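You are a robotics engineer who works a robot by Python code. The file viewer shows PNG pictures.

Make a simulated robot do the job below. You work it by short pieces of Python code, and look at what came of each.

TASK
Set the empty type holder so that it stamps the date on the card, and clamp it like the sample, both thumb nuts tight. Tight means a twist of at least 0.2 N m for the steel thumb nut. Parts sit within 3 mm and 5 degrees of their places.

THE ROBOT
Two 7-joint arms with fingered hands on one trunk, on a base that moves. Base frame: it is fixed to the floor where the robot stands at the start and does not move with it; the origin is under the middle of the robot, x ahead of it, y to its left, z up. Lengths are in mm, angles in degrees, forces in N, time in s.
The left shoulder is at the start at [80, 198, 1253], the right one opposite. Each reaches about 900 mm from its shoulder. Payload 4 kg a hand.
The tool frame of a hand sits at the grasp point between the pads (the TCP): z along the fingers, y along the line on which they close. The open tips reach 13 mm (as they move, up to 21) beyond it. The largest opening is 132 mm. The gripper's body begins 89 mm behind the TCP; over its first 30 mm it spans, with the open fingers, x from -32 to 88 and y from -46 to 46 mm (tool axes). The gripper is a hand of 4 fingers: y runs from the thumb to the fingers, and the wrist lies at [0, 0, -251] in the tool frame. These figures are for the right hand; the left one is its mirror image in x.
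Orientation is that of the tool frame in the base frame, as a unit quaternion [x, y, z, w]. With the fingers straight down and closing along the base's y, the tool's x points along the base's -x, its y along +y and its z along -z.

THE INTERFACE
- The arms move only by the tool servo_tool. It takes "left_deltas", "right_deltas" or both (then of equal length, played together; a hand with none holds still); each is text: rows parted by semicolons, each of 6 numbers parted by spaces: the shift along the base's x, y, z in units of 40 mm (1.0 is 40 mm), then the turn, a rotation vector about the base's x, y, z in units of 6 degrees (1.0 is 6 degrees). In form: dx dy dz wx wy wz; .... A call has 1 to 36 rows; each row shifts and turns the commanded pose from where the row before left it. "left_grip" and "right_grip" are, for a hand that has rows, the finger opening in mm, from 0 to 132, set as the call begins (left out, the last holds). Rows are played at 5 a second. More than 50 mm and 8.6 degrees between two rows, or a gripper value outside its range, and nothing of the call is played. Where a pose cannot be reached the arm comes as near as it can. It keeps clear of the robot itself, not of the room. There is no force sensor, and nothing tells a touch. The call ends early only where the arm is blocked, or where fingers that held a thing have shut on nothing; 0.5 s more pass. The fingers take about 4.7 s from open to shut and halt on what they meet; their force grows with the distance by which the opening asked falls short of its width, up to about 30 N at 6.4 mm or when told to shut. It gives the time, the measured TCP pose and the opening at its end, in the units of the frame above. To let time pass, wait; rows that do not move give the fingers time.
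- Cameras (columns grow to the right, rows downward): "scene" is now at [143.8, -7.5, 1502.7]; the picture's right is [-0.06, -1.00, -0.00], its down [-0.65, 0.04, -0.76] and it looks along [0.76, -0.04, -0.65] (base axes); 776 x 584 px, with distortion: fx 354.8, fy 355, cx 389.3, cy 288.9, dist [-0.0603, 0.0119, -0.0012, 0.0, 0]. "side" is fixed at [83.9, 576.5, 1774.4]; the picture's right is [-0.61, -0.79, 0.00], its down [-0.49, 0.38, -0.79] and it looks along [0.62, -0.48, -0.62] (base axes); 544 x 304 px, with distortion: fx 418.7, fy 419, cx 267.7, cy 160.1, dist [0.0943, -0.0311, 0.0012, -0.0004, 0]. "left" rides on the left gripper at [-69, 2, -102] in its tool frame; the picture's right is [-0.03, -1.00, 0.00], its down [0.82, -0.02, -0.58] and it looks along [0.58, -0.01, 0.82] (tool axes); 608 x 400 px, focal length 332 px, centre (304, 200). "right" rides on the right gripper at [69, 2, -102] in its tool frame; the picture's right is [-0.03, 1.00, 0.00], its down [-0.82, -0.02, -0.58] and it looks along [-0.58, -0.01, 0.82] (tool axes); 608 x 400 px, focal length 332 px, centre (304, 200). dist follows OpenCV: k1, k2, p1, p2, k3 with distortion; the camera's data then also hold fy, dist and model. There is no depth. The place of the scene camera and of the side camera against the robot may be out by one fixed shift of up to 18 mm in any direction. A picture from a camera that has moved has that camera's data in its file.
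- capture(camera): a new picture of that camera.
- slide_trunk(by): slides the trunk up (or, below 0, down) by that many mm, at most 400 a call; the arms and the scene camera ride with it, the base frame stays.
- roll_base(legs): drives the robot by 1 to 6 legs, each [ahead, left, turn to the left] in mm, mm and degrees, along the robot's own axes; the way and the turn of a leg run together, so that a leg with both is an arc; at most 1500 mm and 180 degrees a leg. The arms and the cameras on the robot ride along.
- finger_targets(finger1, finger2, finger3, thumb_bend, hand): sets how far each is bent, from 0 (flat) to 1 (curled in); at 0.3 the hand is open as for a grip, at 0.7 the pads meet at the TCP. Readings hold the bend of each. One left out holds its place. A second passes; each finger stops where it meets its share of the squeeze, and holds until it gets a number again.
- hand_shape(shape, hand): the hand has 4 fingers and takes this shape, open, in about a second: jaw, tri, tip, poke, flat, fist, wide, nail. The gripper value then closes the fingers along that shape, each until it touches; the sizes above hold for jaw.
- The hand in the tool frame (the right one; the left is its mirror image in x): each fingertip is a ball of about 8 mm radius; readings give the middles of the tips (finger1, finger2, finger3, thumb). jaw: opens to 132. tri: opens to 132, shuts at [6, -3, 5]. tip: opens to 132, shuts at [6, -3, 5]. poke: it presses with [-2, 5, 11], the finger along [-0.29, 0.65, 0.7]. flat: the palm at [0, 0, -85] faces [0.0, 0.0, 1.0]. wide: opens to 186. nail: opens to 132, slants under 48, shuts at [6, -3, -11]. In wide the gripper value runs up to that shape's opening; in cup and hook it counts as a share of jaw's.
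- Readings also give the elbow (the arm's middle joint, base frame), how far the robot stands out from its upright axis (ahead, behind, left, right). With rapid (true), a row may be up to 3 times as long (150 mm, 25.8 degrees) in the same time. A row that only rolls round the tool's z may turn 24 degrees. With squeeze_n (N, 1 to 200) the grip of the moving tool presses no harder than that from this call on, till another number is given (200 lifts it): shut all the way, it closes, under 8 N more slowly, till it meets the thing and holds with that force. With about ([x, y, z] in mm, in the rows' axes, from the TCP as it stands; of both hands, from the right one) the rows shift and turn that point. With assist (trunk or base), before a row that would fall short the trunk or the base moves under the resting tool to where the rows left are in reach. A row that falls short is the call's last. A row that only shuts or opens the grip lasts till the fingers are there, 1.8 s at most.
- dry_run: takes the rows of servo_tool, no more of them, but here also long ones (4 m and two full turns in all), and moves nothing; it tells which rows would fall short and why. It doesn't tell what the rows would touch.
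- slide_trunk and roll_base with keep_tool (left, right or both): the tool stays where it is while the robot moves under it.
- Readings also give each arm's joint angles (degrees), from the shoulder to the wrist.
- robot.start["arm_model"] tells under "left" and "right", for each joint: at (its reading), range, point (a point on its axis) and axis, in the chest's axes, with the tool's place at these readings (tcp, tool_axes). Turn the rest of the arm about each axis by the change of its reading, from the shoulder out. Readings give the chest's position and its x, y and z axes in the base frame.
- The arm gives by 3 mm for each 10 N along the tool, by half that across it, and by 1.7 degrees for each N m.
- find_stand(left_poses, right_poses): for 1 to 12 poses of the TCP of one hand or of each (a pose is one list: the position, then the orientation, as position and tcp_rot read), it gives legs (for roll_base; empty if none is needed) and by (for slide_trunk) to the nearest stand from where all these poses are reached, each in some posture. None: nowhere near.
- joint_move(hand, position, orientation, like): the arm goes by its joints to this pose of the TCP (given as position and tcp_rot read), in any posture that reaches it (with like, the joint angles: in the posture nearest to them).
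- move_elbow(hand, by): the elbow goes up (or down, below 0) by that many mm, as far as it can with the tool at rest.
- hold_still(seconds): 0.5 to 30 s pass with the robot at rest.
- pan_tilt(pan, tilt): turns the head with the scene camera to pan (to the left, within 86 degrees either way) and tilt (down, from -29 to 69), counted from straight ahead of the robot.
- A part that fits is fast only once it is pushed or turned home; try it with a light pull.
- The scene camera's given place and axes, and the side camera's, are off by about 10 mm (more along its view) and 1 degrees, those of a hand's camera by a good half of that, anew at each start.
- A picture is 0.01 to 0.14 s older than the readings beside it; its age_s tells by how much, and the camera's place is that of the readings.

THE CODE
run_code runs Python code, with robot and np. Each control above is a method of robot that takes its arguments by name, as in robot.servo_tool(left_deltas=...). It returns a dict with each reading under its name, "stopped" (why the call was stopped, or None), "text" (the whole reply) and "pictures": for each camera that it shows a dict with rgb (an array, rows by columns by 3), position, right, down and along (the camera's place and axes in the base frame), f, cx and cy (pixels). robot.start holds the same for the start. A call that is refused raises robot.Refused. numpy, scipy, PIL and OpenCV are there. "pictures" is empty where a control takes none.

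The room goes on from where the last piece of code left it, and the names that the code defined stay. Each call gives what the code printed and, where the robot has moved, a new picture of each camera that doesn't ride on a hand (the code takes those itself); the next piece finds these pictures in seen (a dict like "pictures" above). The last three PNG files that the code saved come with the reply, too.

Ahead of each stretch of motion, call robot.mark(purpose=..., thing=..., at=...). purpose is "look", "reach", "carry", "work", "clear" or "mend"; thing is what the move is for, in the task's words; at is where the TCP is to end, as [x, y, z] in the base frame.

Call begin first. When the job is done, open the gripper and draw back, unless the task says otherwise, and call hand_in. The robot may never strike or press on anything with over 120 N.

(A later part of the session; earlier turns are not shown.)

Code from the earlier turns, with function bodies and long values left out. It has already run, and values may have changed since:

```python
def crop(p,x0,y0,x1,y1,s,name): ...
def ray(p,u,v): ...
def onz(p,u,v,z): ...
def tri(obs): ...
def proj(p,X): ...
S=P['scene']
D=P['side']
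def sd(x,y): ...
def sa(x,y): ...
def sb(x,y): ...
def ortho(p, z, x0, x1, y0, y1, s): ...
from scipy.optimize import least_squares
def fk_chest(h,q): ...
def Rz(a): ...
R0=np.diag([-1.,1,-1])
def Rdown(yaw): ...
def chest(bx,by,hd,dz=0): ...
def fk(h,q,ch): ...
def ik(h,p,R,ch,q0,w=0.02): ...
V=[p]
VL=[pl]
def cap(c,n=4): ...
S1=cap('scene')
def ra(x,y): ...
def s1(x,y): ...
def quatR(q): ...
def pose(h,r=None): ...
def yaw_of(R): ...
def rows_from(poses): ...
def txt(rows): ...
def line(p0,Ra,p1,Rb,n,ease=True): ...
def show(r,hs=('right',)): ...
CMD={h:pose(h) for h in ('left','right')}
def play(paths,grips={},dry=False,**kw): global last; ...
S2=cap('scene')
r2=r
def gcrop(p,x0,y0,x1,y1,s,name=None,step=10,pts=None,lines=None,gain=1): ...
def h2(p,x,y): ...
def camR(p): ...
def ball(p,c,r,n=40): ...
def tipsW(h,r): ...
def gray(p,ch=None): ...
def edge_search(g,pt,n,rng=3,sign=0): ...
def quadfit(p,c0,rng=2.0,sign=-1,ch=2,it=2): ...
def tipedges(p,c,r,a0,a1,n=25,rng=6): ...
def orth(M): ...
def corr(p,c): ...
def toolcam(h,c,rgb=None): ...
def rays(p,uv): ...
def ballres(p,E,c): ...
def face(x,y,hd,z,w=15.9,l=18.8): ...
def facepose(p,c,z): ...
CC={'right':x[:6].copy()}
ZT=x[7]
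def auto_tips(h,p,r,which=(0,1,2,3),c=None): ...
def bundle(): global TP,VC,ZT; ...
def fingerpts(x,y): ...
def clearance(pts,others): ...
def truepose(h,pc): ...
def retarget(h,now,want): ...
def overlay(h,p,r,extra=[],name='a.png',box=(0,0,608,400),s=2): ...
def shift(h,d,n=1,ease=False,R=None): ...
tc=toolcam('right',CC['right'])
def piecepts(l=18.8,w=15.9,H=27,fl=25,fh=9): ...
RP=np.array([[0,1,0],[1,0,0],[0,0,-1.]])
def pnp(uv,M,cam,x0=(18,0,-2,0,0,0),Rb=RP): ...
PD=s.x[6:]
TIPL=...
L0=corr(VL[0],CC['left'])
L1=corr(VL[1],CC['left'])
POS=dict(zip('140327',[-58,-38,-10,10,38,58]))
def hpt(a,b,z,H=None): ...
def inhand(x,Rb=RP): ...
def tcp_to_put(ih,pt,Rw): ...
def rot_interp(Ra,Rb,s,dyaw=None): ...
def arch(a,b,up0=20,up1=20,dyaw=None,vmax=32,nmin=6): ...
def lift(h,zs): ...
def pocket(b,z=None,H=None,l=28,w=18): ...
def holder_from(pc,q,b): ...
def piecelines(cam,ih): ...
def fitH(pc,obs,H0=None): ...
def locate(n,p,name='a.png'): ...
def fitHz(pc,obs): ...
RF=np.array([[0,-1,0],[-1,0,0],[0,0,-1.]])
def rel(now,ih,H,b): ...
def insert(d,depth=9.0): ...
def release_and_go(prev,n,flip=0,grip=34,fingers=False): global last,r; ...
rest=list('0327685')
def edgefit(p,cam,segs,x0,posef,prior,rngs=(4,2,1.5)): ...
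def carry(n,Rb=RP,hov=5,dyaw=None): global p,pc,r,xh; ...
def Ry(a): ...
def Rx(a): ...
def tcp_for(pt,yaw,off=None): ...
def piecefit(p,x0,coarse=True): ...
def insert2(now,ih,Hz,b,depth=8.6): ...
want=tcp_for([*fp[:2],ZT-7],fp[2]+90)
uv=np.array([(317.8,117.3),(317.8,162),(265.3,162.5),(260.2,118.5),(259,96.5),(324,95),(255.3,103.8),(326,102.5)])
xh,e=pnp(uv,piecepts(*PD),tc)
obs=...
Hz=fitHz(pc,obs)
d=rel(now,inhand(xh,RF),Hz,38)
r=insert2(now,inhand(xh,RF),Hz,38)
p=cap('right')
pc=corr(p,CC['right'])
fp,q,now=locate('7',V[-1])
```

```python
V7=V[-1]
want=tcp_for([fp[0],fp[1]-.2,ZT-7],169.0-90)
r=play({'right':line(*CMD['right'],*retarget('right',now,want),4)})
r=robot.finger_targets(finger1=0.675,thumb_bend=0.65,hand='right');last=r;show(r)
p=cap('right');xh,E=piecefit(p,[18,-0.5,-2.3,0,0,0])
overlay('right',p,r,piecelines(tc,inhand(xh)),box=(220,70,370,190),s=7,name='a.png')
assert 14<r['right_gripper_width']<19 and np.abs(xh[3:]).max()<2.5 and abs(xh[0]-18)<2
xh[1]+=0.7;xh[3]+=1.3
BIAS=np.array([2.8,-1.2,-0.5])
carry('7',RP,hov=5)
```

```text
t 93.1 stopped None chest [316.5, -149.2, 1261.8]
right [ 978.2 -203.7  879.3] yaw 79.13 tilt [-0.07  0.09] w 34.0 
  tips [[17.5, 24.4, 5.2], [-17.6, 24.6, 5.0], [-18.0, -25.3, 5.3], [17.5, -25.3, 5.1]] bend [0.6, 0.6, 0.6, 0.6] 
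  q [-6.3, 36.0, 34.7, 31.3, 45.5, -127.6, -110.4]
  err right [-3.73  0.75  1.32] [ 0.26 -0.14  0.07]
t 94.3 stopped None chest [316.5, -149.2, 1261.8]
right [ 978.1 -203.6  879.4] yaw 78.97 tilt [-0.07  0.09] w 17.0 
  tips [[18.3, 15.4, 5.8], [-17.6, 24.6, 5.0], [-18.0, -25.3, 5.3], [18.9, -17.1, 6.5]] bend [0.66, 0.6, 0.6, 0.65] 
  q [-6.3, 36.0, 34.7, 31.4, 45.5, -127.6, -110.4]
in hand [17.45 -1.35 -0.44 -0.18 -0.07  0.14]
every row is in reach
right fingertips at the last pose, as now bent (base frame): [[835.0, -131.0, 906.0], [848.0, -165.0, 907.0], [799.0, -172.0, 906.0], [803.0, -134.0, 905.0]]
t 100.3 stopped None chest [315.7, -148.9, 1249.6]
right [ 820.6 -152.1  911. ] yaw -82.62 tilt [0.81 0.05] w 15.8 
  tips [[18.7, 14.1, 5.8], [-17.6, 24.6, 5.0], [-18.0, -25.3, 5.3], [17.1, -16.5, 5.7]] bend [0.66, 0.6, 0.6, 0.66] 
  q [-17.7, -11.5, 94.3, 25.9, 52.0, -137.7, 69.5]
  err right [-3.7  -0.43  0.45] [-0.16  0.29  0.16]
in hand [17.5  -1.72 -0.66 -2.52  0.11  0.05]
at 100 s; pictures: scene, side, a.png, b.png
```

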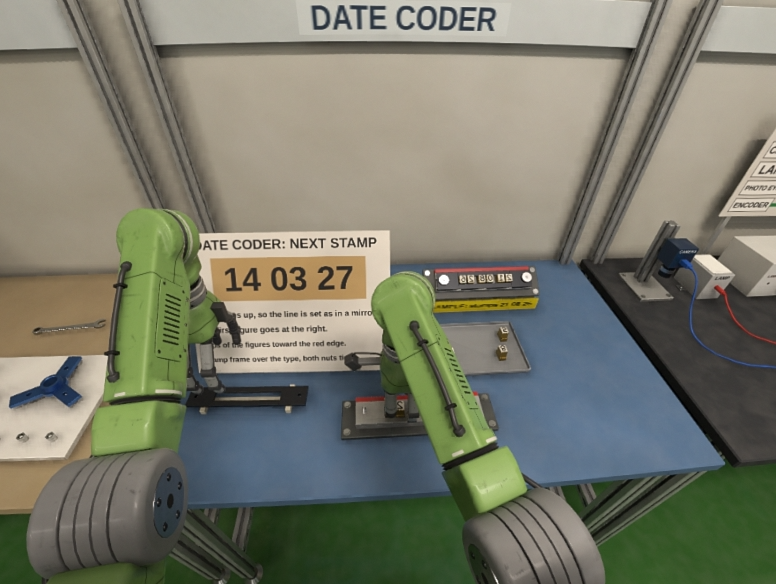

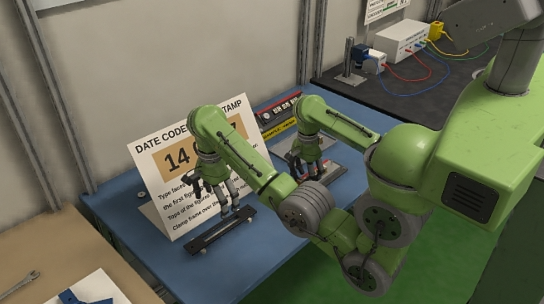

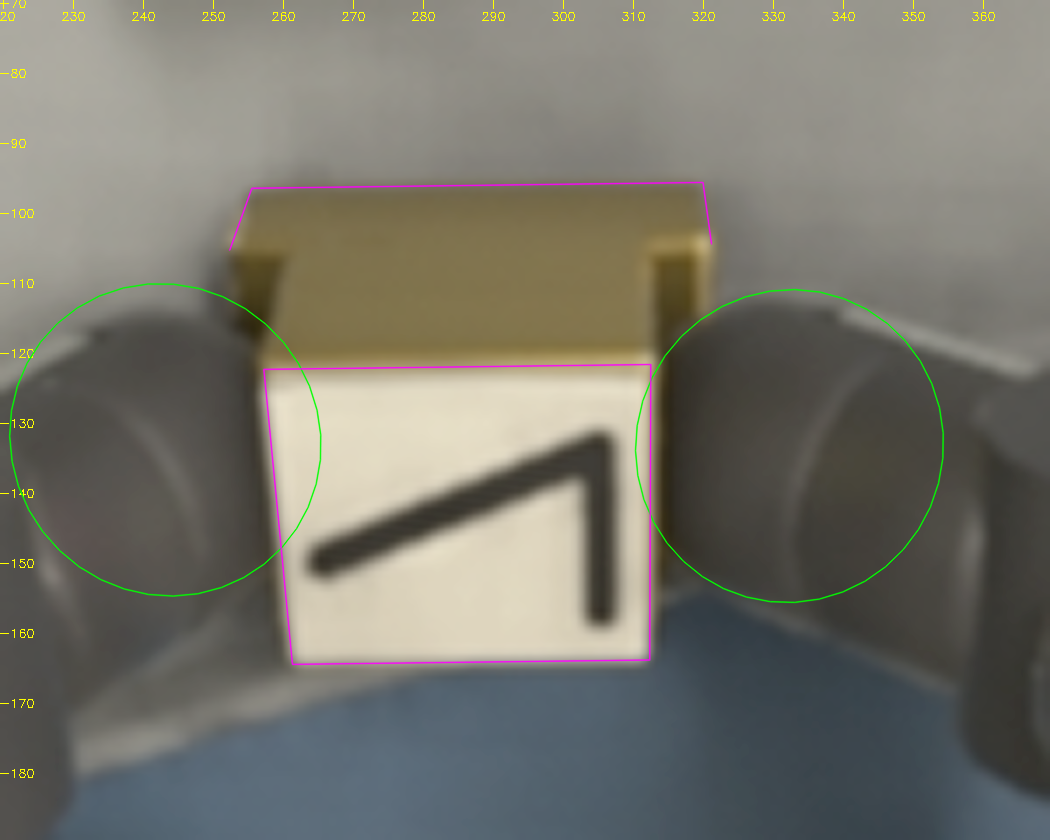

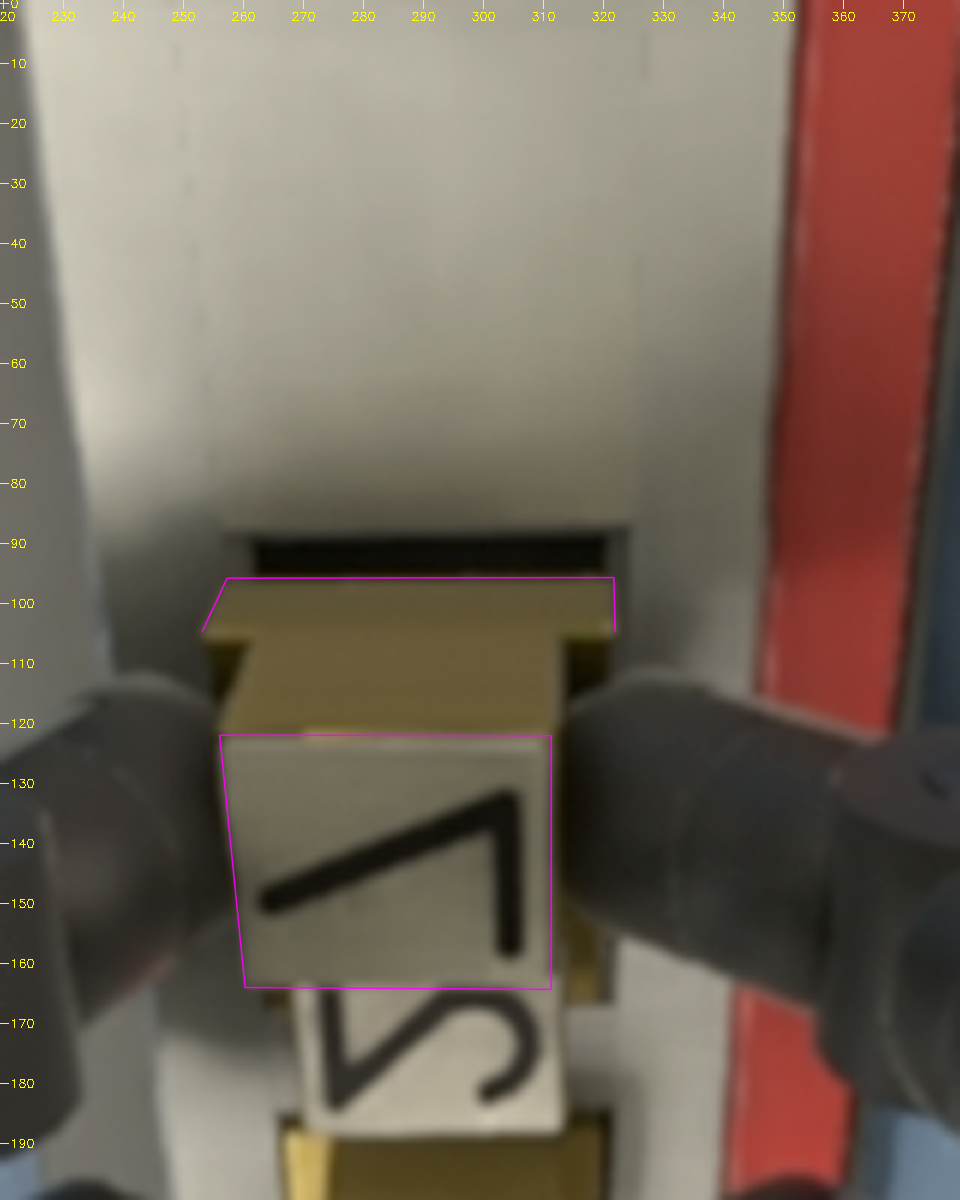

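```python
uv=np.array([(312.3,121.5),(311.6,164.2),(260.2,164),(256,121.7),(256.8,96),(321.5,95.7),(253,105),(322,104.7)])
x2,e=pnp(uv,piecepts(*PD),tc);print(x2,e);xh=(xh+x2)/2
obs=[((-14,67),(255.7,88.6)),((14,67),(324.6,87.4)),((-14,29),(263.3,167.8)),((14,29),(322.2,167)),((-14,19),(265,185)),((14,19),(321.6,184.5))]
Hz=fitHz(pc,obs);now=truepose('right',pc);d=rel(now,inhand(xh),Hz,58)
assert np.abs(d[:2]).max()<2.5
r=insert2(now,inhand(xh),Hz,58)
p=cap('right');pc=corr(p,CC['right'])
gcrop(p,220,50,380,260,5,'b.png',gain=1.2,lines=piecelines(tc,inhand(xh)))
```

```text
[17.89 -1.58 -1.28 -1.88 -0.45  0.19] 0.17222648800791168
H [ 825.32 -190.98    6.99  877.89] rms 0.4428778527286
bottom rel [-0.33 -0.82  5.51] rot [-0.09 -2.97  0.13]
bottom rel [-0.33 -0.82  5.51] rot [-0.09 -2.97  0.13]
t 102.2 stopped None chest [316.6, -147.3, 1246.8]
right [ 824.6 -149.1  896.3] yaw -82.78 tilt [-1.78 -0.11] w 16.5 
  tips [[18.6, 15.0, 6.3], [-17.6, 24.6, 5.0], [-18.0, -25.3, 5.3], [18.9, -17.5, 4.2]] bend [0.66, 0.6, 0.6, 0.64] 
  q [-17.4, -7.2, 88.0, 27.4, 55.5, -141.3, 72.1]
  err right [-1.25  1.6  -0.06] [-0.05 -0.08  0.13]
at 102 s; pictures: scene, side, b.png
```

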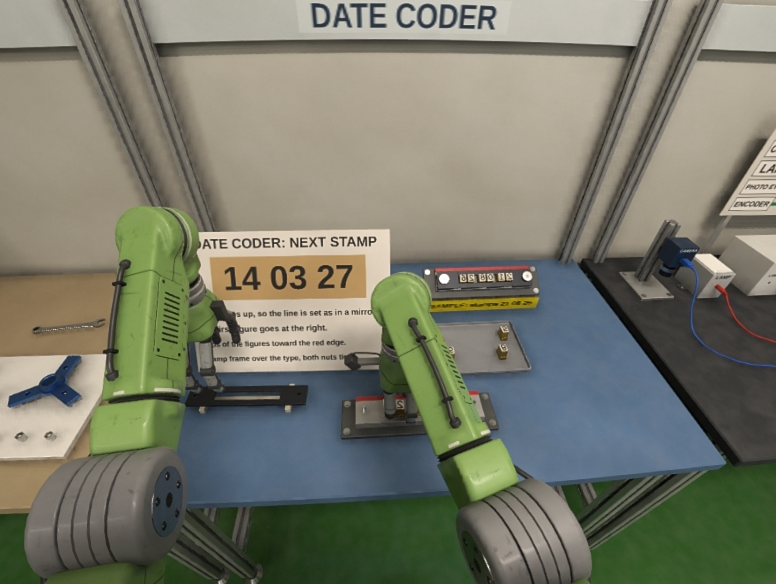

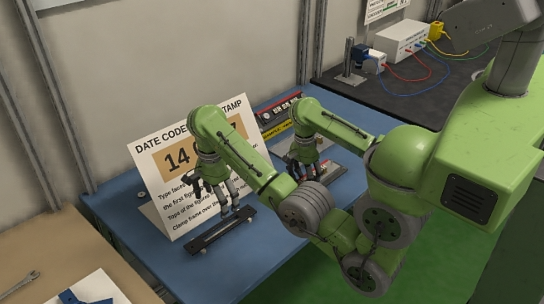

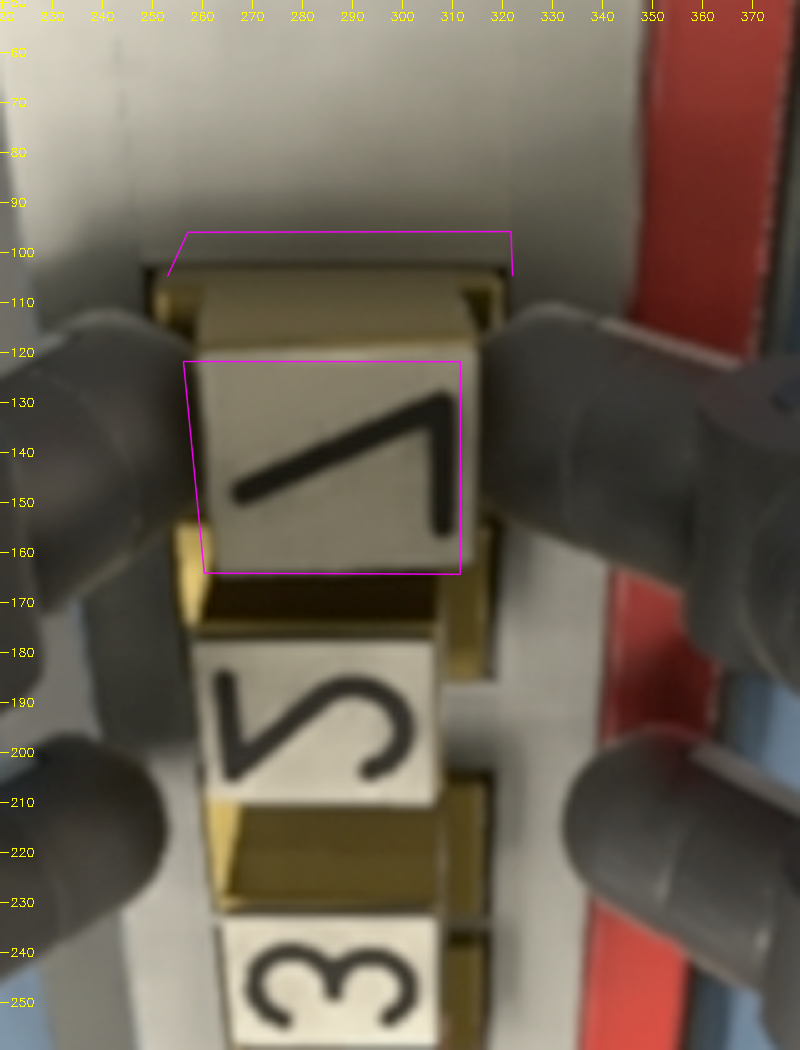

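```python
robot.mark(purpose="clear",thing="type figure 7",at=(CMD['right'][0]+[0,0,42]).round().tolist())
r=robot.finger_targets(finger1=0.59,thumb_bend=0.59,hand='right');last=r
r=play({'right':lift('right',[8,24,42])},{'right':36})
p=cap('right');VA=p;gcrop(p,180,0,420,340,3,'a.png',gain=1.2)
S3=cap('scene');D3=cap('side')
gcrop(S2,170,220,560,450,3,'b.png',step=20)
gcrop(D,70,80,350,270,5,'c.png',step=10)
```

```text
t 104.1 stopped None chest [316.2, -147.3, 1246.8]
right [ 823.1 -148.8  939.1] yaw -82.62 tilt [-2.1  -0.14] w 36.0 
  tips [[17.7, 25.8, 5.2], [-17.6, 26.3, 5.2], [-17.4, -25.8, 4.9], [18.5, -26.2, 5.2]] bend [0.59, 0.59, 0.59, 0.59] 
  q [-17.2, -4.3, 95.2, 19.8, 60.6, -147.5, 76.8]
  err right [-2.75  1.9   0.74] [-0.07  0.24  0.29]
at 104 s; pictures: scene, side, a.png, b.png, c.png
```

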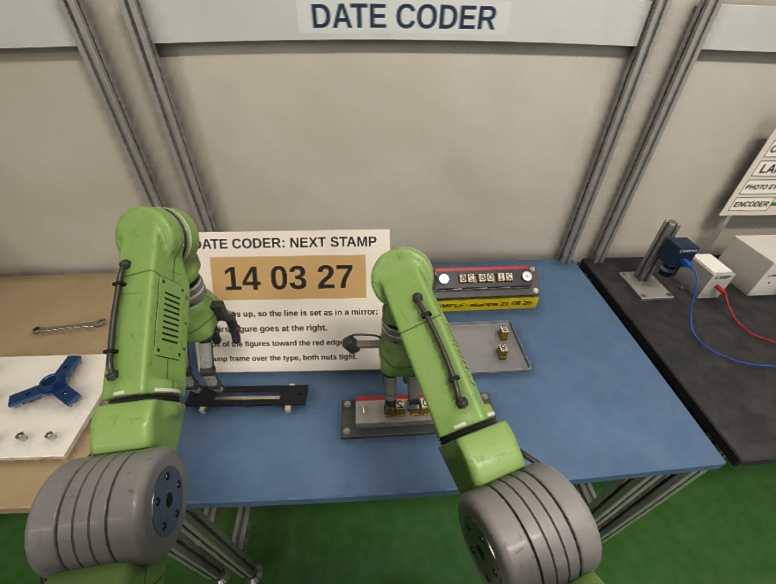

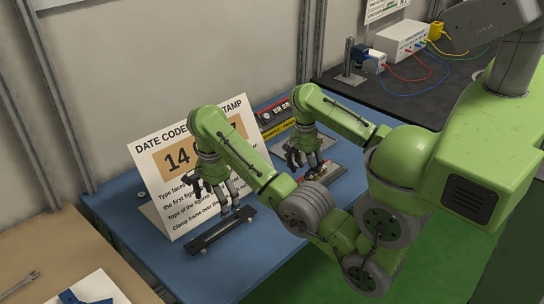

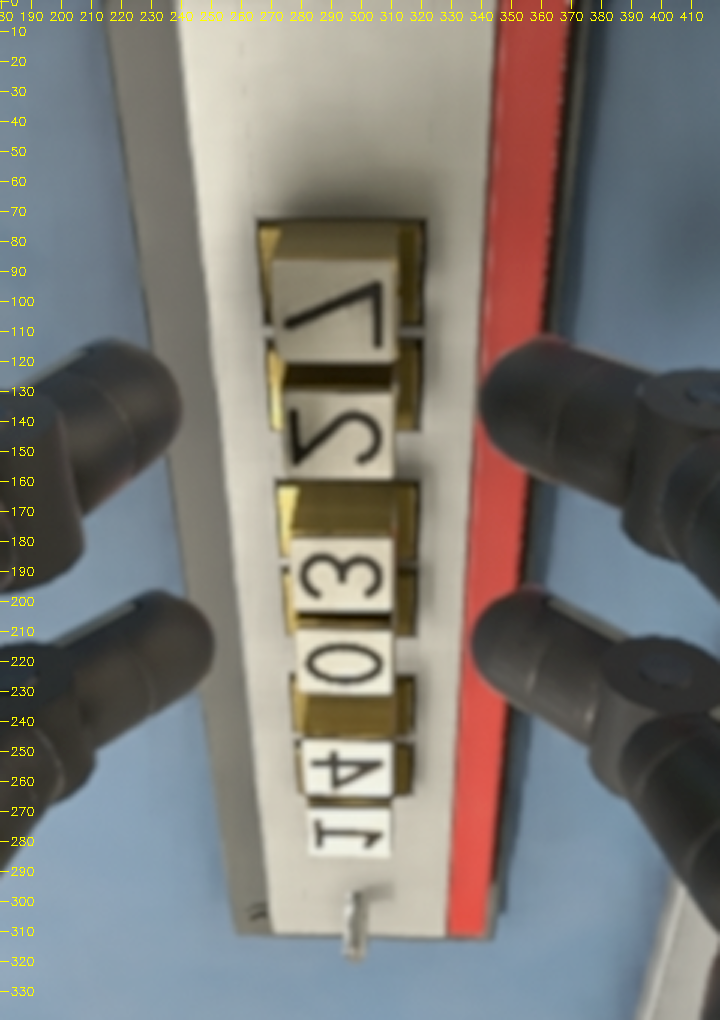

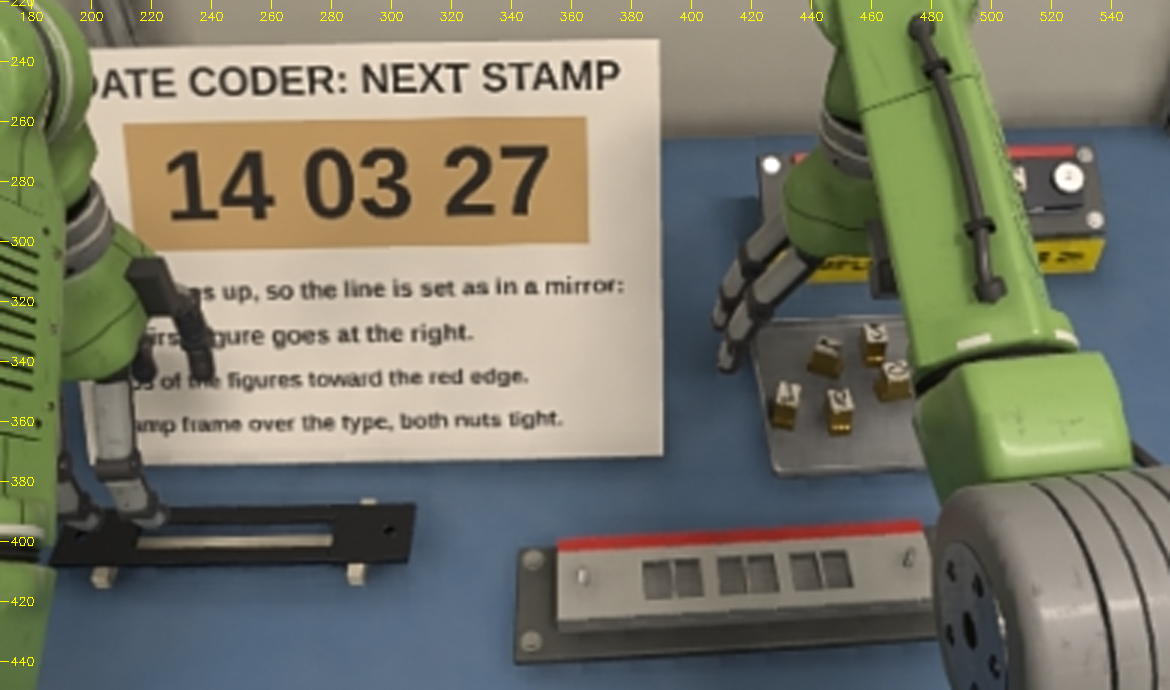

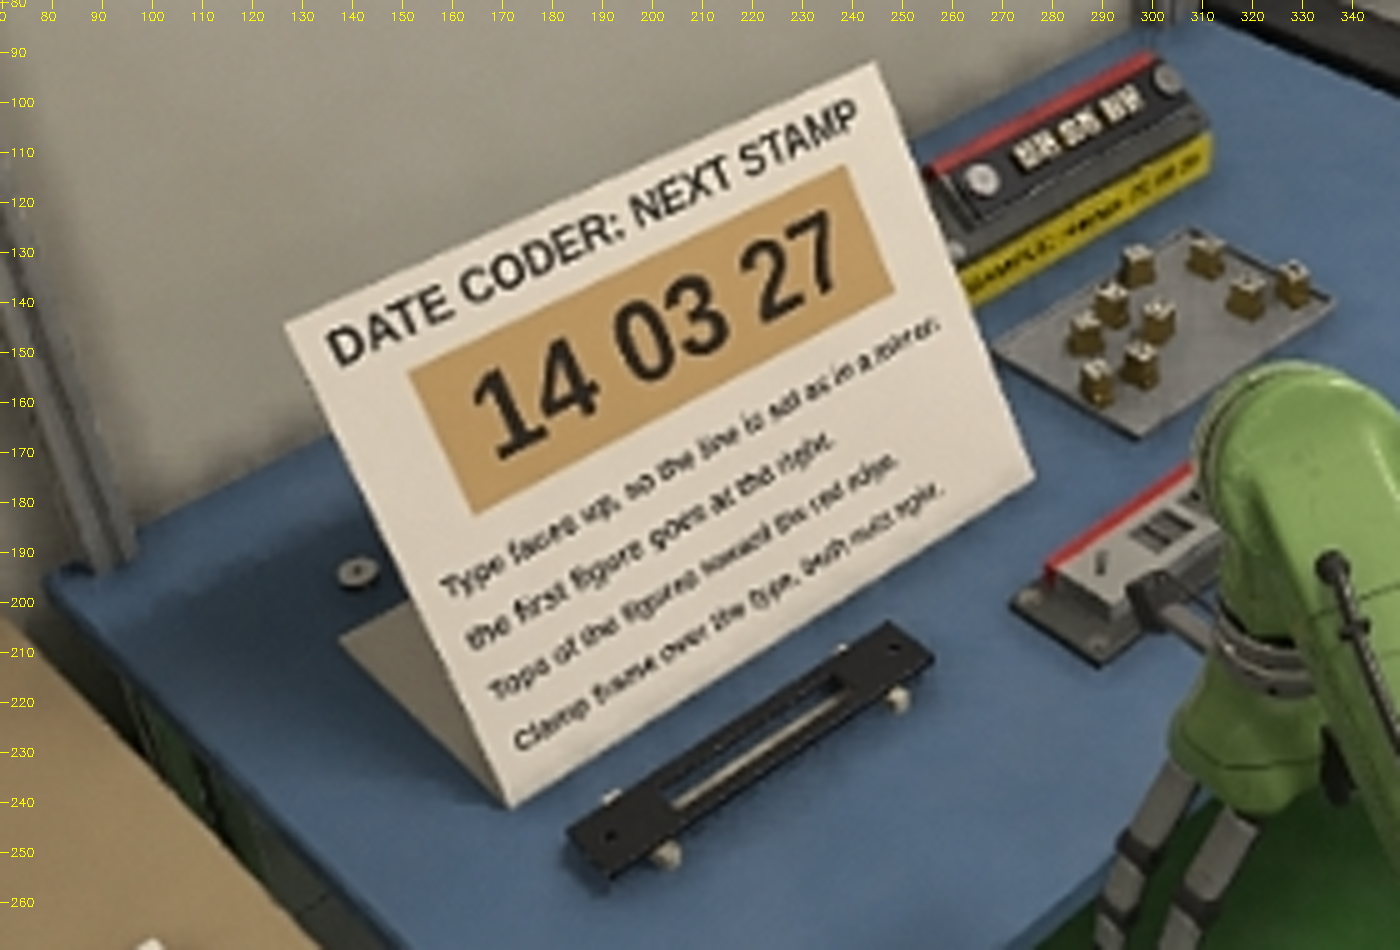

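```python
ZH=878.5;HP=np.array([825.6,-190.7,7.03])
cBR=onz(VC[1],458,88.5,851);tFL=onz(VC[1],347,57,857);tBL=onz(VC[1],339,229,857);tFR=onz(VC[1],6,64,857);tBR=onz(VC[0],275.5,283,857)
print(cBR,tFL,tBL,tFR,tBR)
known={'cBR':cBR,'tFL':tFL,'tBL':tBL,'tFR':tFR,'tBR':tBR,'p6FL':hpt(-14,67,ZH),'p1FR':hpt(-14,-67,ZH),'p1BR':hpt(14,-67,ZH),'p6BL':hpt(14,67,ZH),
 'tipR0':tipsW('right',r2)[0],'tipL1':tipsW('left',r2)[1],'tipL2':tipsW('left',r2)[2],'tipL0':tipsW('left',r2)[0],
 'sR0':tipsW('right',robot.start)[0],'sR1':tipsW('right',robot.start)[1],'sL0':tipsW('left',robot.start)[0],'sL1':tipsW('left',robot.start)[1],'holeR':np.array([847.2,46,866])}
O=[('S2','cBR',390.6,371.5),('S2','tFL',427.5,376.5),('S2','tBL',419.5,327),('S2','p6FL',384.3,419),('S2','p1FR',453.8,415.5),('S2','p1BR',451.8,403),('S2','p6BL',383.3,406.5),
 ('S2','tipR0',411.7,340),('S2','tipL1',220,392.5),('S2','tipL2',236.5,343),('S2','tipL0',198,392.5),('S2','holeR',299.3,396.3),('S2','cTR',389.2,232.7),('S2','oTL',210.5,261),('S2','oTR',364.7,258.3),('S2','oBR',365.6,300.2),('S2','oBL',215.3,303.3),('S2','holeL',196.3,398),
 ('D','cBR',276.6,175),('D','tFL',297.3,166.7),('D','tBL',268.5,150.2),('D','tFR',336.6,139.6),('D','tBR',307.8,125.5),('D','holeR',248.4,210.4),('D','cTR',244.4,91.9),('D','cTL',126.3,144.3),('D','oTL',151,153.8),('D','oTR',238.9,112.3),('D','oBR',248.6,137.8),('D','oBL',164.3,182.7),('D','holeL',191.4,246.5),('D','cBL',172,241.3),
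 ('D','sL0',291.5,267.5),('D','sL1',302.5,279.5),('D','sR0',408,194.5),('D','sR1',397.3,187.5),('D','sampL',266.2,115.4),('D','sampR',303,95.4),
 ('S','cTL',244,180.6),('S','cTR',402.2,171),('S','cBR',409.2,279.6),('S','oTL',266,199.5),('S','oTR',385.2,191.3),('S','oBR',387.4,223.8),('S','tFL',438,280.6),('S','tFR',511.4,271.2),('S','holeR',344.6,297.6),('S','sampL',440.1,214.2),('S','sampR',501.4,209.6),
 ('S1','cTL',183.5,235.5),('S1','cBL',199,374),('S1','sampL',443,280.2),('S1','sampR',525.8,277.4)]
cams={'S':S,'S1':S1,'S2':S2,'D':D};free=sorted({o[1] for o in O}-set(known))
x0=np.r_[np.zeros(12),np.concatenate([tri([(cams[o[0]],o[2],o[3]) for o in O if o[1]==n])[0] for n in free])]
def f(x):
    cs={k:corr(v,x[6:12] if k=='D' else x[:6]) for k,v in cams.items()};out=[x[:12]/np.tile([12,12,16,1,1,1],2)]
    for c,n,u,v in O:
        X=known[n] if n in known else x[12+3*free.index(n):15+3*free.index(n)]
        out.append((proj(cs[c],X)[0]-[u,v])/.7)
    return np.concatenate(out)
s=least_squares(f,x0,loss='soft_l1');print(s.x[:12],np.sqrt(np.mean(s.fun**2)));CC['scene']=s.x[:6];CC['side']=s.x[6:12]
def B(X): return Rz(-HP[2])@(np.array(X)-[HP[0],HP[1],0])
FP={n:s.x[12+3*i:15+3*i] for i,n in enumerate(free)}
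for n in FP: print(n,FP[n],B(FP[n]))
Dc=corr(D,CC['side']);Sc=corr(S1,CC['scene'])
for n,X in dict(nutL=onz(Dc,141,193.6,860),foot=onz(Dc,137.2,207.2,851),wall=onz(Dc,110,179,849),wall2=onz(Sc,405,265,849),wall3=onz(VC[1],360,370,849),benchBL=onz(Dc,78,196,849),post=onz(Dc,92,194,849),post2=onz(Dc,97,190,849),
   nutR=onz(VC[1],443,310.5,860),cBR=cBR,footR=onz(VC[1],406,273.5,851),label=onz(VC[1],319,263,849),front=onz(Sc,400,494,849)).items(): print(n,X,B(X))
```

```text
[ 934.52 -128.59  851.  ] [ 920.75 -212.66  857.  ] [1068.07 -193.28  857.  ] [ 948.91 -438.35  857.  ] [1094.51 -419.87  857.  ]
[15.63  7.92  8.77  0.01  0.35 -0.07 13.59 -1.3   5.34  0.25 -0.28  0.67] 0.7083153392199574
cBL [895.35 286.1  852.09] [127.58 464.68 852.09]
cTL [1045.95  298.38 1112.92] [ 278.55  458.44 1112.92]
cTR [1084.25 -118.37 1112.84] [ 265.56   40.13 1112.84]
holeL [829.26 258.   867.48] [ 58.55 444.88 867.48]
oBL [979.95 242.37 991.28] [206.19 410.92 991.28]
oBR [1008.3   -73.69  993.14] [195.65  93.77 993.14]
oTL [1023.2   246.67 1069.54] [ 249.64  409.9  1069.54]
oTR [1050.83  -70.14 1070.3 ] [ 238.3    92.09 1070.3 ]
sampL [1140.69 -248.96  946.24] [305.59 -96.39 946.24]
sampR [1169.32 -458.42  943.  ] [ 308.37 -307.78  943.  ]
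nutL [1129.85  270.88  860.  ] [358.46 420.87 860.  ]
foot [1088.76  303.98  851.  ] [321.72 458.76 851.  ]
wall [1276.72  316.35  849.  ] [509.79 448.03 849.  ]
wall2 [1328.4  -154.77  849.  ] [503.41 -25.88 849.  ]
wall3 [1324.66 -119.75  849.  ] [503.99   9.33 849.  ]
benchBL [1258.72  427.01  849.  ] [505.46 560.06 849.  ]
post [1240.12  389.48  849.  ] [482.42 525.09 849.  ]
post2 [1249.17  370.13  849.  ] [489.02 504.78 849.  ]
nutR [1170.83  -58.79  860.  ] [358.78  88.67 860.  ]
cBR [ 934.52 -128.59  851.  ] [115.7   48.31 851.  ]
footR [1126.01 -111.71  851.  ] [307.82  41.63 851.  ]
label [1121.76 -204.37  849.  ] [292.26 -49.82 849.  ]
front [ 683.27 -162.49  849.  ] [-137.81   45.41  849.  ]
at 104 s; pictures: none, as the robot has not moved
```

```python
import time
def circ(c,r,R=np.eye(3),n=48):
    t=np.linspace(0,2*np.pi,n);return np.array(c)+np.stack([r*np.cos(t),r*np.sin(t),0*t],1)@R.T
nR=onz(VC[1],443,310.5,860)
gcrop(V[1],420,285,465,325,20,'a.png',step=5,gain=1.5,lines=[proj(VC[1],circ(nR,13)),proj(VC[1],circ(nR-[0,0,11],13))])
pl=cap('left');L2=corr(pl,CC['left'])
gcrop(pl,250,0,400,260,4,'b.png',gain=1.6)
gcrop(VL[0],0,0,250,90,5,'c.png',gain=1.8)
show(last,('left',));print(CMD['left'][0],truepose('left',L2)[0])
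for n,a,b in [('hole',(201.5,21.7),(311.8,233)),('cornerFR',(231.3,62),(286.7,245.2)),('slotFR',(137,36),(301.5,196.5)),('jointF',(142.5,59.5),(287,196.3))]: 
    X=tri([(L0,*a),(L1,*b)]);print(n,X,B(X[0]))
```

```text
t 104.1 stopped None chest [316.2, -147.3, 1246.8]
left [825.4 171.1 991.2] yaw 96.81 tilt [ 0. -0.] w 87.1 
  tips [[-17.5, 52.6, 5.4], [18.4, 53.1, 6.3], [18.3, -52.9, 6.4], [-17.4, -52.9, 5.6]] bend [0.43, 0.43, 0.43, 0.44] 
  q [7.2, 6.0, 89.8, 22.2, 106.4, 163.4, -80.9]
[825. 170. 990.] [824.97 169.97 991.94]
hole (array([847.43,  46.5 , 867.85]), [0.82, 0.82]) [ 50.7  232.75 867.85]
cornerFR (array([827.67,  29.51, 867.91]), [0.53, 0.53]) [ 29.01 218.3  867.91]
slotFR (array([834.3 ,  83.57, 867.79]), [0.15, 0.15]) [ 42.2  271.14 867.79]
jointF (array([822.23,  82.23, 868.12]), [0.75, 0.75]) [ 30.06 271.29 868.12]
at 104 s; pictures: a.png, b.png, c.png
```

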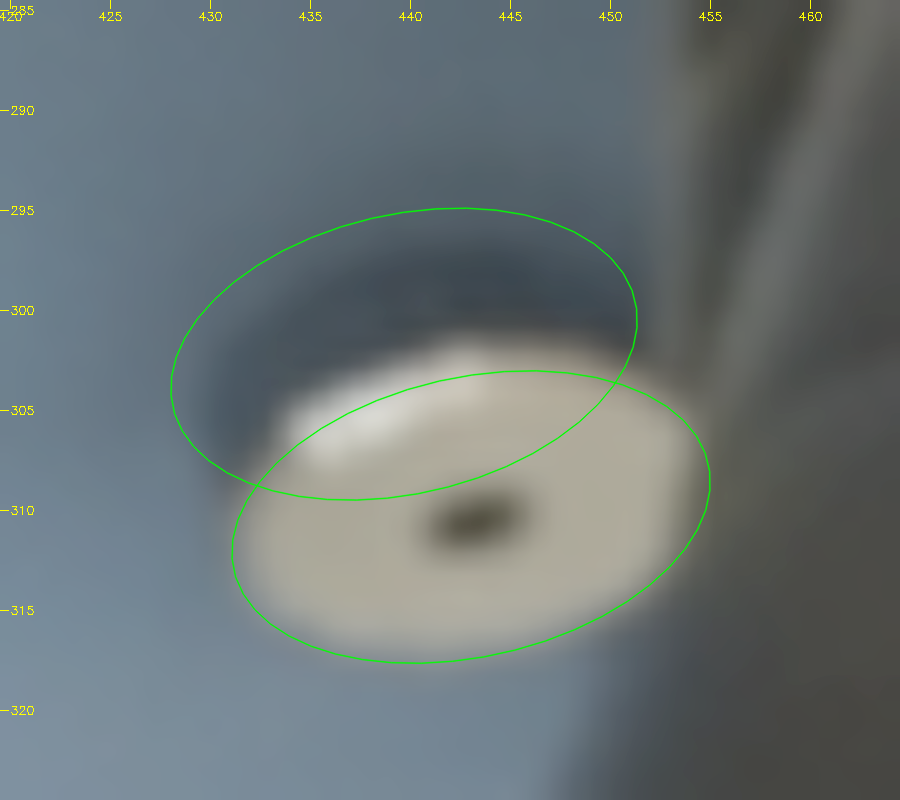

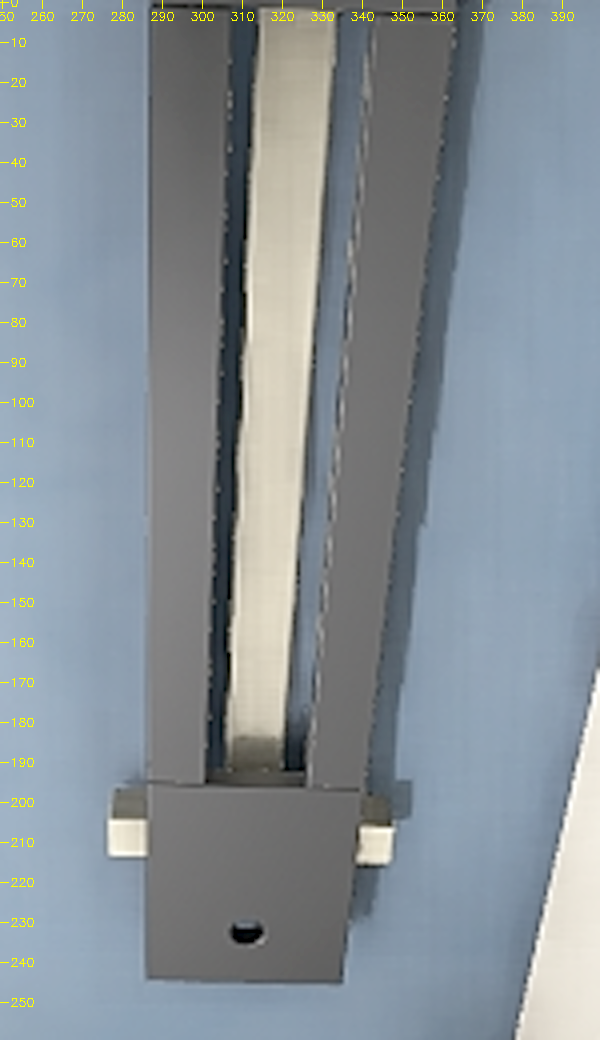

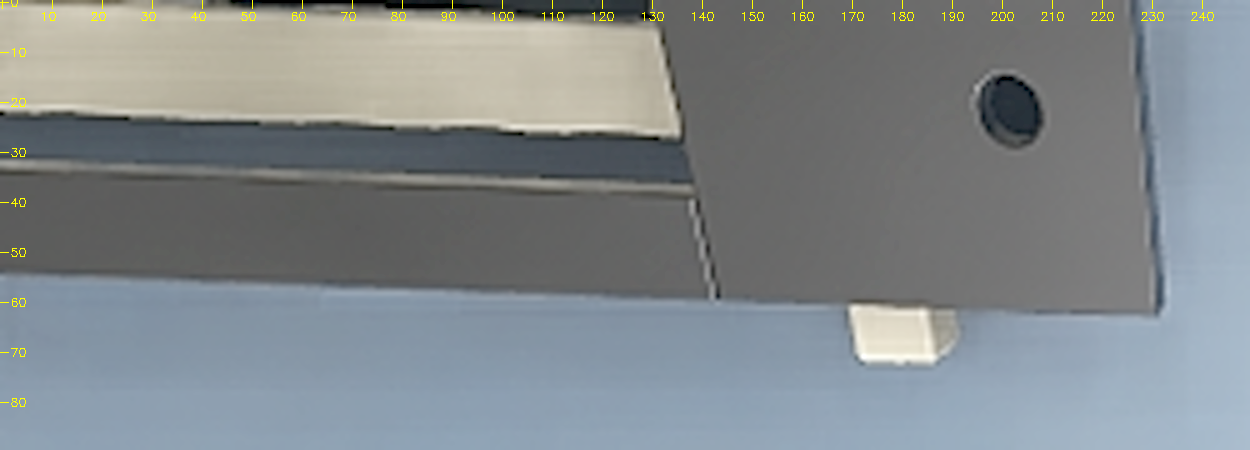

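```python
OL=[(0,(-14,67),(470.3,138.2)),(0,(14,67),(483.3,95.5)),(0,(14,29),(545.7,96.5)),(0,(14,49),(513.3,96)),(0,(-14,49),(497.3,138.3)),(0,(14,19),(561.5,96.7)),(0,(14,1),(591.7,97)),(0,(-14,-19),(600,139.5)),
    (1,(-14,67),(250.3,353.3)),(1,(14,67),(275,353.2)),(1,(14,29),(276.3,371.2)),(1,(-14,29),(252.8,371.2)),(1,(-14,-19),(256,391.3)),(1,(14,-19),(277.7,391))]
OF=[((386.5,150.3),(237,324.2)),((397.5,79.5),(281.7,324.3)),((342,157.5),(221.7,292.2)),((201.5,21.7),(311.8,233)),((231.3,62),(286.7,245.2))]
def f(x):
    c=x[:6];t_=toolcam('left',c);out=[c/np.array([4,4,6,.6,.6,.6]),x[6:18]/np.tile([.7,.7,.7,.1,.1,.1],2)]+[(ballres(t_,E,t)-8.16)/1.5 for E,t in TIPL]
    vs=[corr(corr(VL[k],x[6+6*k:12+6*k]),c) for k in (0,1)]
    for k,ab,u in OL: out.append((proj(vs[k],hpt(*ab,ZH))[0]-u)/.5)
    for i,(a,b) in enumerate(OF):
        X=x[18+3*i:21+3*i];out+=[(proj(vs[0],X)[0]-a)/.5,(proj(vs[1],X)[0]-b)/.5]
    return np.concatenate(out)
s=least_squares(f,np.r_[CC['left'],np.zeros(12),np.concatenate([tri([(L0,*a),(L1,*b)])[0] for a,b in OF])],loss='soft_l1');print(s.x[:18],np.sqrt(np.mean(s.fun**2)))
CC['left']=s.x[:6];print([B(X) for X in s.x[18:].reshape(-1,3)])
ZF=s.x[[29,32]].mean();L2=corr(pl,CC['left'])
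for n,u in dict(cFR=(286,244.3),cBR=(335,245.3),hole=(311,232.4),sFR=(300.6,195.6),sBR=(325.8,196.5),sFL=(307.7,1.7),sBL=(341.5,3),eF=(286.8,1),eB=(363.7,3.5),h1=(306.8,232.3),h2=(315.3,232.5)).items(): print(n,onz(L2,*u,ZF),B(onz(L2,*u,ZF)))
print('under',[B(onz(L2,313,192.3,ZF-t)) for t in (3,4,5)])
pcA=corr(VA,CC['right']);print('studR',B(onz(pcA,297.5,298,ZH)),[B(onz(pcA,297.3,317.7,z)) for z in (894,896,898)],B(onz(pcA,300,311,ZH)))
print('studR',B(onz(VC[0],513,30,ZH)),[B(onz(VC[0],529,33.5,z)) for z in (894,896,898)])
```

```text
[ 0.43  0.95  9.09  0.46 -0.25  0.58 -1.51  0.   -0.13 -0.   -0.09  0.01 -0.02 -0.07  0.17  0.02  0.03 -0.02] 0.3658527548968843
[array([-23.24, 120.43, 878.5 ]), array([ 22.97, 121.03, 878.62]), array([-39.03, 147.3 , 859.57]), array([ 50.9 , 234.79, 867.75]), array([ 29.33, 220.37, 867.63])]
cFR [827.3   31.74 867.69] [ 28.91 220.56 867.69]
cBR [870.54  36.37 867.69] [ 72.39 219.86 867.69]
hole [847.26  48.35 867.69] [ 50.75 234.61 867.69]
sFR [833.51  85.18 867.69] [ 41.62 272.84 867.69]
sBR [853.54  87.   867.69] [ 61.72 272.2  867.69]
sFL [820.65 217.6  867.69] [ 45.06 405.83 867.69]
sBL [839.79 219.52 867.69] [ 64.29 405.39 867.69]
eF [808.86 216.36 867.69] [ 33.21 406.05 867.69]
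eB [852.35 220.95 867.69] [ 76.93 405.28 867.69]
h1 [843.65  47.98 867.69] [ 47.13 234.68 867.69]
h2 [850.95  48.74 867.69] [ 54.46 234.53 867.69]
under [array([ 51.52, 274.11, 864.69]), array([ 51.56, 273.45, 863.69]), array([ 51.6 , 272.79, 862.69])]
studR [   0.15 -104.1   878.5 ] [array([   0.61, -107.54,  894.  ]), array([   0.75, -104.73,  896.  ]), array([   0.89, -101.91,  898.  ])] [   1.89 -120.38  878.5 ]
studR [   0.85 -105.16  878.5 ] [array([   0.46, -104.7 ,  894.  ]), array([   0.15, -105.93,  896.  ]), array([  -0.16, -107.17,  898.  ])]
at 104 s; pictures: none, as the robot has not moved
```

```python
def Wb(a,b,z): return hpt(a,b,z)
PF={'right':np.array([-18.,0,5]),'left':np.array([18.,0,5])}
def Rlean(h,yaw,lean):
    # lean: wrist away from the camera side
    return Rz(yaw)@Ry(lean if h=='right' else -lean)@R0
def farpose(h,pt,yaw,lean):
    R=Rlean(h,yaw,lean);return np.array(pt,float)-R@PF[h],R
tr=farpose('right',Wb(20,-190,1005),-83,30);print(B(tr[0]+tr[1]@[0,0,-251]),B(tr[0]+tr[1]@[88,0,-100]))
FR=np.r_[Wb(53.1,339.3,0)[:2],5.68]
tl=(np.r_[FR[:2],897],Rdown(FR[2]+90))
pr=arch(CMD['right'],tr,45,0,nmin=10);plf=line(*CMD['left'],*tl,len(pr))
d=play({'right':pr,'left':plf},dry=True);assert 'every row is in reach' in d['text']
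robot.mark(purpose="reach",thing="clamp frame (right hand makes room)",at=[*FR[:2].round().tolist(),870])
r=play({'right':pr,'left':plf},{'left':60,'right':40})
pl=cap('left');L3=corr(pl,CC['left']);tcl=toolcam('left',CC['left'])
def framelines(o,R,sw=10,sl=67):
    Ls=[[(22,120),(22,-120),(-22,-120),(-22,120)],[(sw,sl),(sw,-sl),(-sw,-sl),(-sw,sl)]]
    out=[np.array([o+R@[a,min(b,55),0] for a,b in L]) for L in Ls]
    return out+[circ(o+R@[0,-105,0],3.7,R)]
overlay('left',pl,r,[proj(L3,L) for L in framelines(np.r_[FR[:2],ZF],Rz(FR[2]))])
for n in '140327':
    q=quadfit(VA,proj(pcA,face(*hpt(0.5,POS[n],0)[:2],7.03,896.5)),rng=2,sign=0,ch=None);fp_=facepose(pcA,q,896.5);print(n,B([*fp_[0][:2],0])[:2],fp_[0][2],fp_[1:])
gcrop(VA,250,60,340,300,5,'b.png',lines=[proj(pcA,face(*hpt(0.5,POS[n],0)[:2],7.03,896.5))[[0,1,2,3,0]] for n in POS])
```

```text
[  19.94 -302.41 1235.7 ] [  20.02 -150.7  1148.93]
right hand would fall short: row 4, 5, 6, 7, 8 (row 4: joint 3, 6 at its end (1 is at the shoulder); short by 15.0 mm and 1.0 degrees; the last pose is in reach with the trunk moved by 50.0 mm; with assist the robot looks for a place from which the rows are in reach)
left fingertips at the last pose, as now bent (base frame): [[780.0, 166.0, 893.0], [784.0, 130.0, 893.0], [890.0, 141.0, 893.0], [886.0, 176.0, 894.0]]
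right fingertips at the last pose, as now bent (base frame): [[888.0, -341.0, 1024.0], [892.0, -372.0, 1006.0], [840.0, -379.0, 1006.0], [837.0, -347.0, 1024.0]]
Traceback (most recent call last):
  File "code53", line 13, in <module>
    d=play({'right':pr,'left':plf},dry=True);assert 'every row is in reach' in d['text']
                                                    ^^^^^^^^^^^^^^^^^^^^^^^^^^^^^^^^^^^^
AssertionError
at 104 s; pictures: scene, side
```

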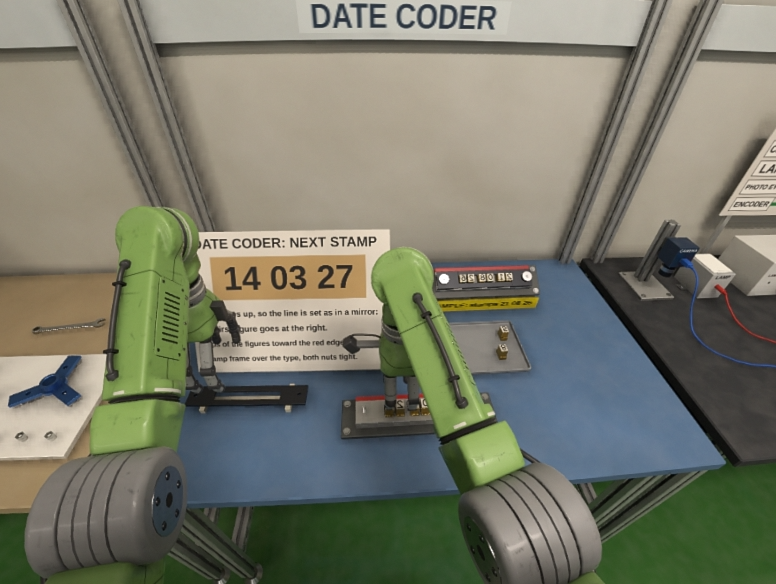

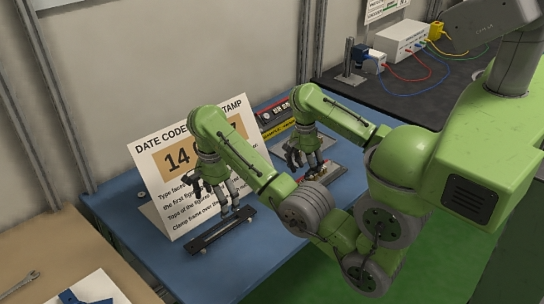

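```python
tr=farpose('right',Wb(110,-190,955),-83,30)
pr=arch(CMD['right'],tr,15,0,nmin=10);plf=line(*CMD['left'],*tl,len(pr))
d=play({'right':pr,'left':plf},dry=True);assert 'every row is in reach' in d['text']
robot.mark(purpose="reach",thing="clamp frame (right hand makes room)",at=[*FR[:2].round().tolist(),870])
r=play({'right':pr,'left':plf},{'left':60,'right':40})
pl=cap('left');L3=corr(pl,CC['left']);tcl=toolcam('left',CC['left'])
def framelines(o,R,sw=10,sl=67):
    Ls=[[(22,120),(22,-120),(-22,-120),(-22,120)],[(sw,sl),(sw,-sl),(-sw,-sl),(-sw,sl)]]
    out=[np.array([o+R@[a,min(b,55),0] for a,b in L]) for L in Ls]
    return out+[circ(o+R@[0,-105,0],3.7,R)]
overlay('left',pl,r,[proj(L3,L) for L in framelines(np.r_[FR[:2],ZF],Rz(FR[2]))])
for n in '140327':
    q=quadfit(VA,proj(pcA,face(*hpt(0.5,POS[n],0)[:2],7.03,896.5)),rng=2,sign=0,ch=None);fp_=facepose(pcA,q,896.5);print(n,B([*fp_[0][:2],0])[:2],fp_[0][2],fp_[1:])
gcrop(VA,250,60,340,300,5,'b.png',lines=[proj(pcA,face(*hpt(0.5,POS[n],0)[:2],7.03,896.5))[[0,1,2,3,0]] for n in POS])
```

```text
every row is in reach
left fingertips at the last pose, as now bent (base frame): [[781.0, 166.0, 893.0], [784.0, 130.0, 893.0], [890.0, 141.0, 893.0], [886.0, 177.0, 894.0]]
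right fingertips at the last pose, as now bent (base frame): [[978.0, -330.0, 974.0], [982.0, -361.0, 956.0], [930.0, -368.0, 956.0], [926.0, -336.0, 974.0]]
t 107.6 stopped None chest [317.6, -148.3, 1250.2]
right [ 953.9 -350.9  968.6] yaw -82.95 tilt [-3.86 28.37] w 39.7 
  tips [[17.9, 27.8, 4.8], [-18.1, 28.7, 5.1], [-17.4, -28.2, 5.2], [19.6, -28.0, 4.8]] bend [0.58, 0.58, 0.58, 0.58] 
  q [21.2, 35.7, 58.6, 7.2, 86.5, -143.7, 43.8]
left [835.7 154.7 898.2] yaw 95.91 tilt [-0.16 -0.01] w 59.7 
  tips [[-18.2, 37.7, 5.1], [17.7, 37.3, 4.7], [18.0, -37.9, 5.1], [-18.8, -38.5, 5.2]] bend [0.52, 0.52, 0.52, 0.52] 
  q [5.0, 1.6, 74.2, 35.3, 122.8, 144.4, -63.2]
  err right [-2.53  1.92  0.27] [-0.06  0.35  0.14]
  err left [-1.07  2.15  1.2 ] [-0.01  0.16  0.23]
1 [  1.18 -57.41] 12.084033429089493 (np.float64(16.995112597170458), np.float64(18.22460668339822))
4 [  0.75 -40.39] 6.139167539406369 (np.float64(18.752404069803056), np.float64(15.81328055894886))
0 [  0.99 -10.99] 3.6655043460586385 (np.float64(18.06775552147584), np.float64(14.200204320500166))
3 [0.57 8.52] 6.136358159203973 (np.float64(18.953916848348854), np.float64(15.86483819498265))
2 [ 0.72 36.38] 6.147971758463194 (np.float64(18.293020033297996), np.float64(15.71294271251366))
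7 [ 0.56 57.38] 4.752554476813162 (np.float64(19.633336174140307), np.float64(16.08150134313721))
at 108 s; pictures: scene, side, a.png, b.png
```

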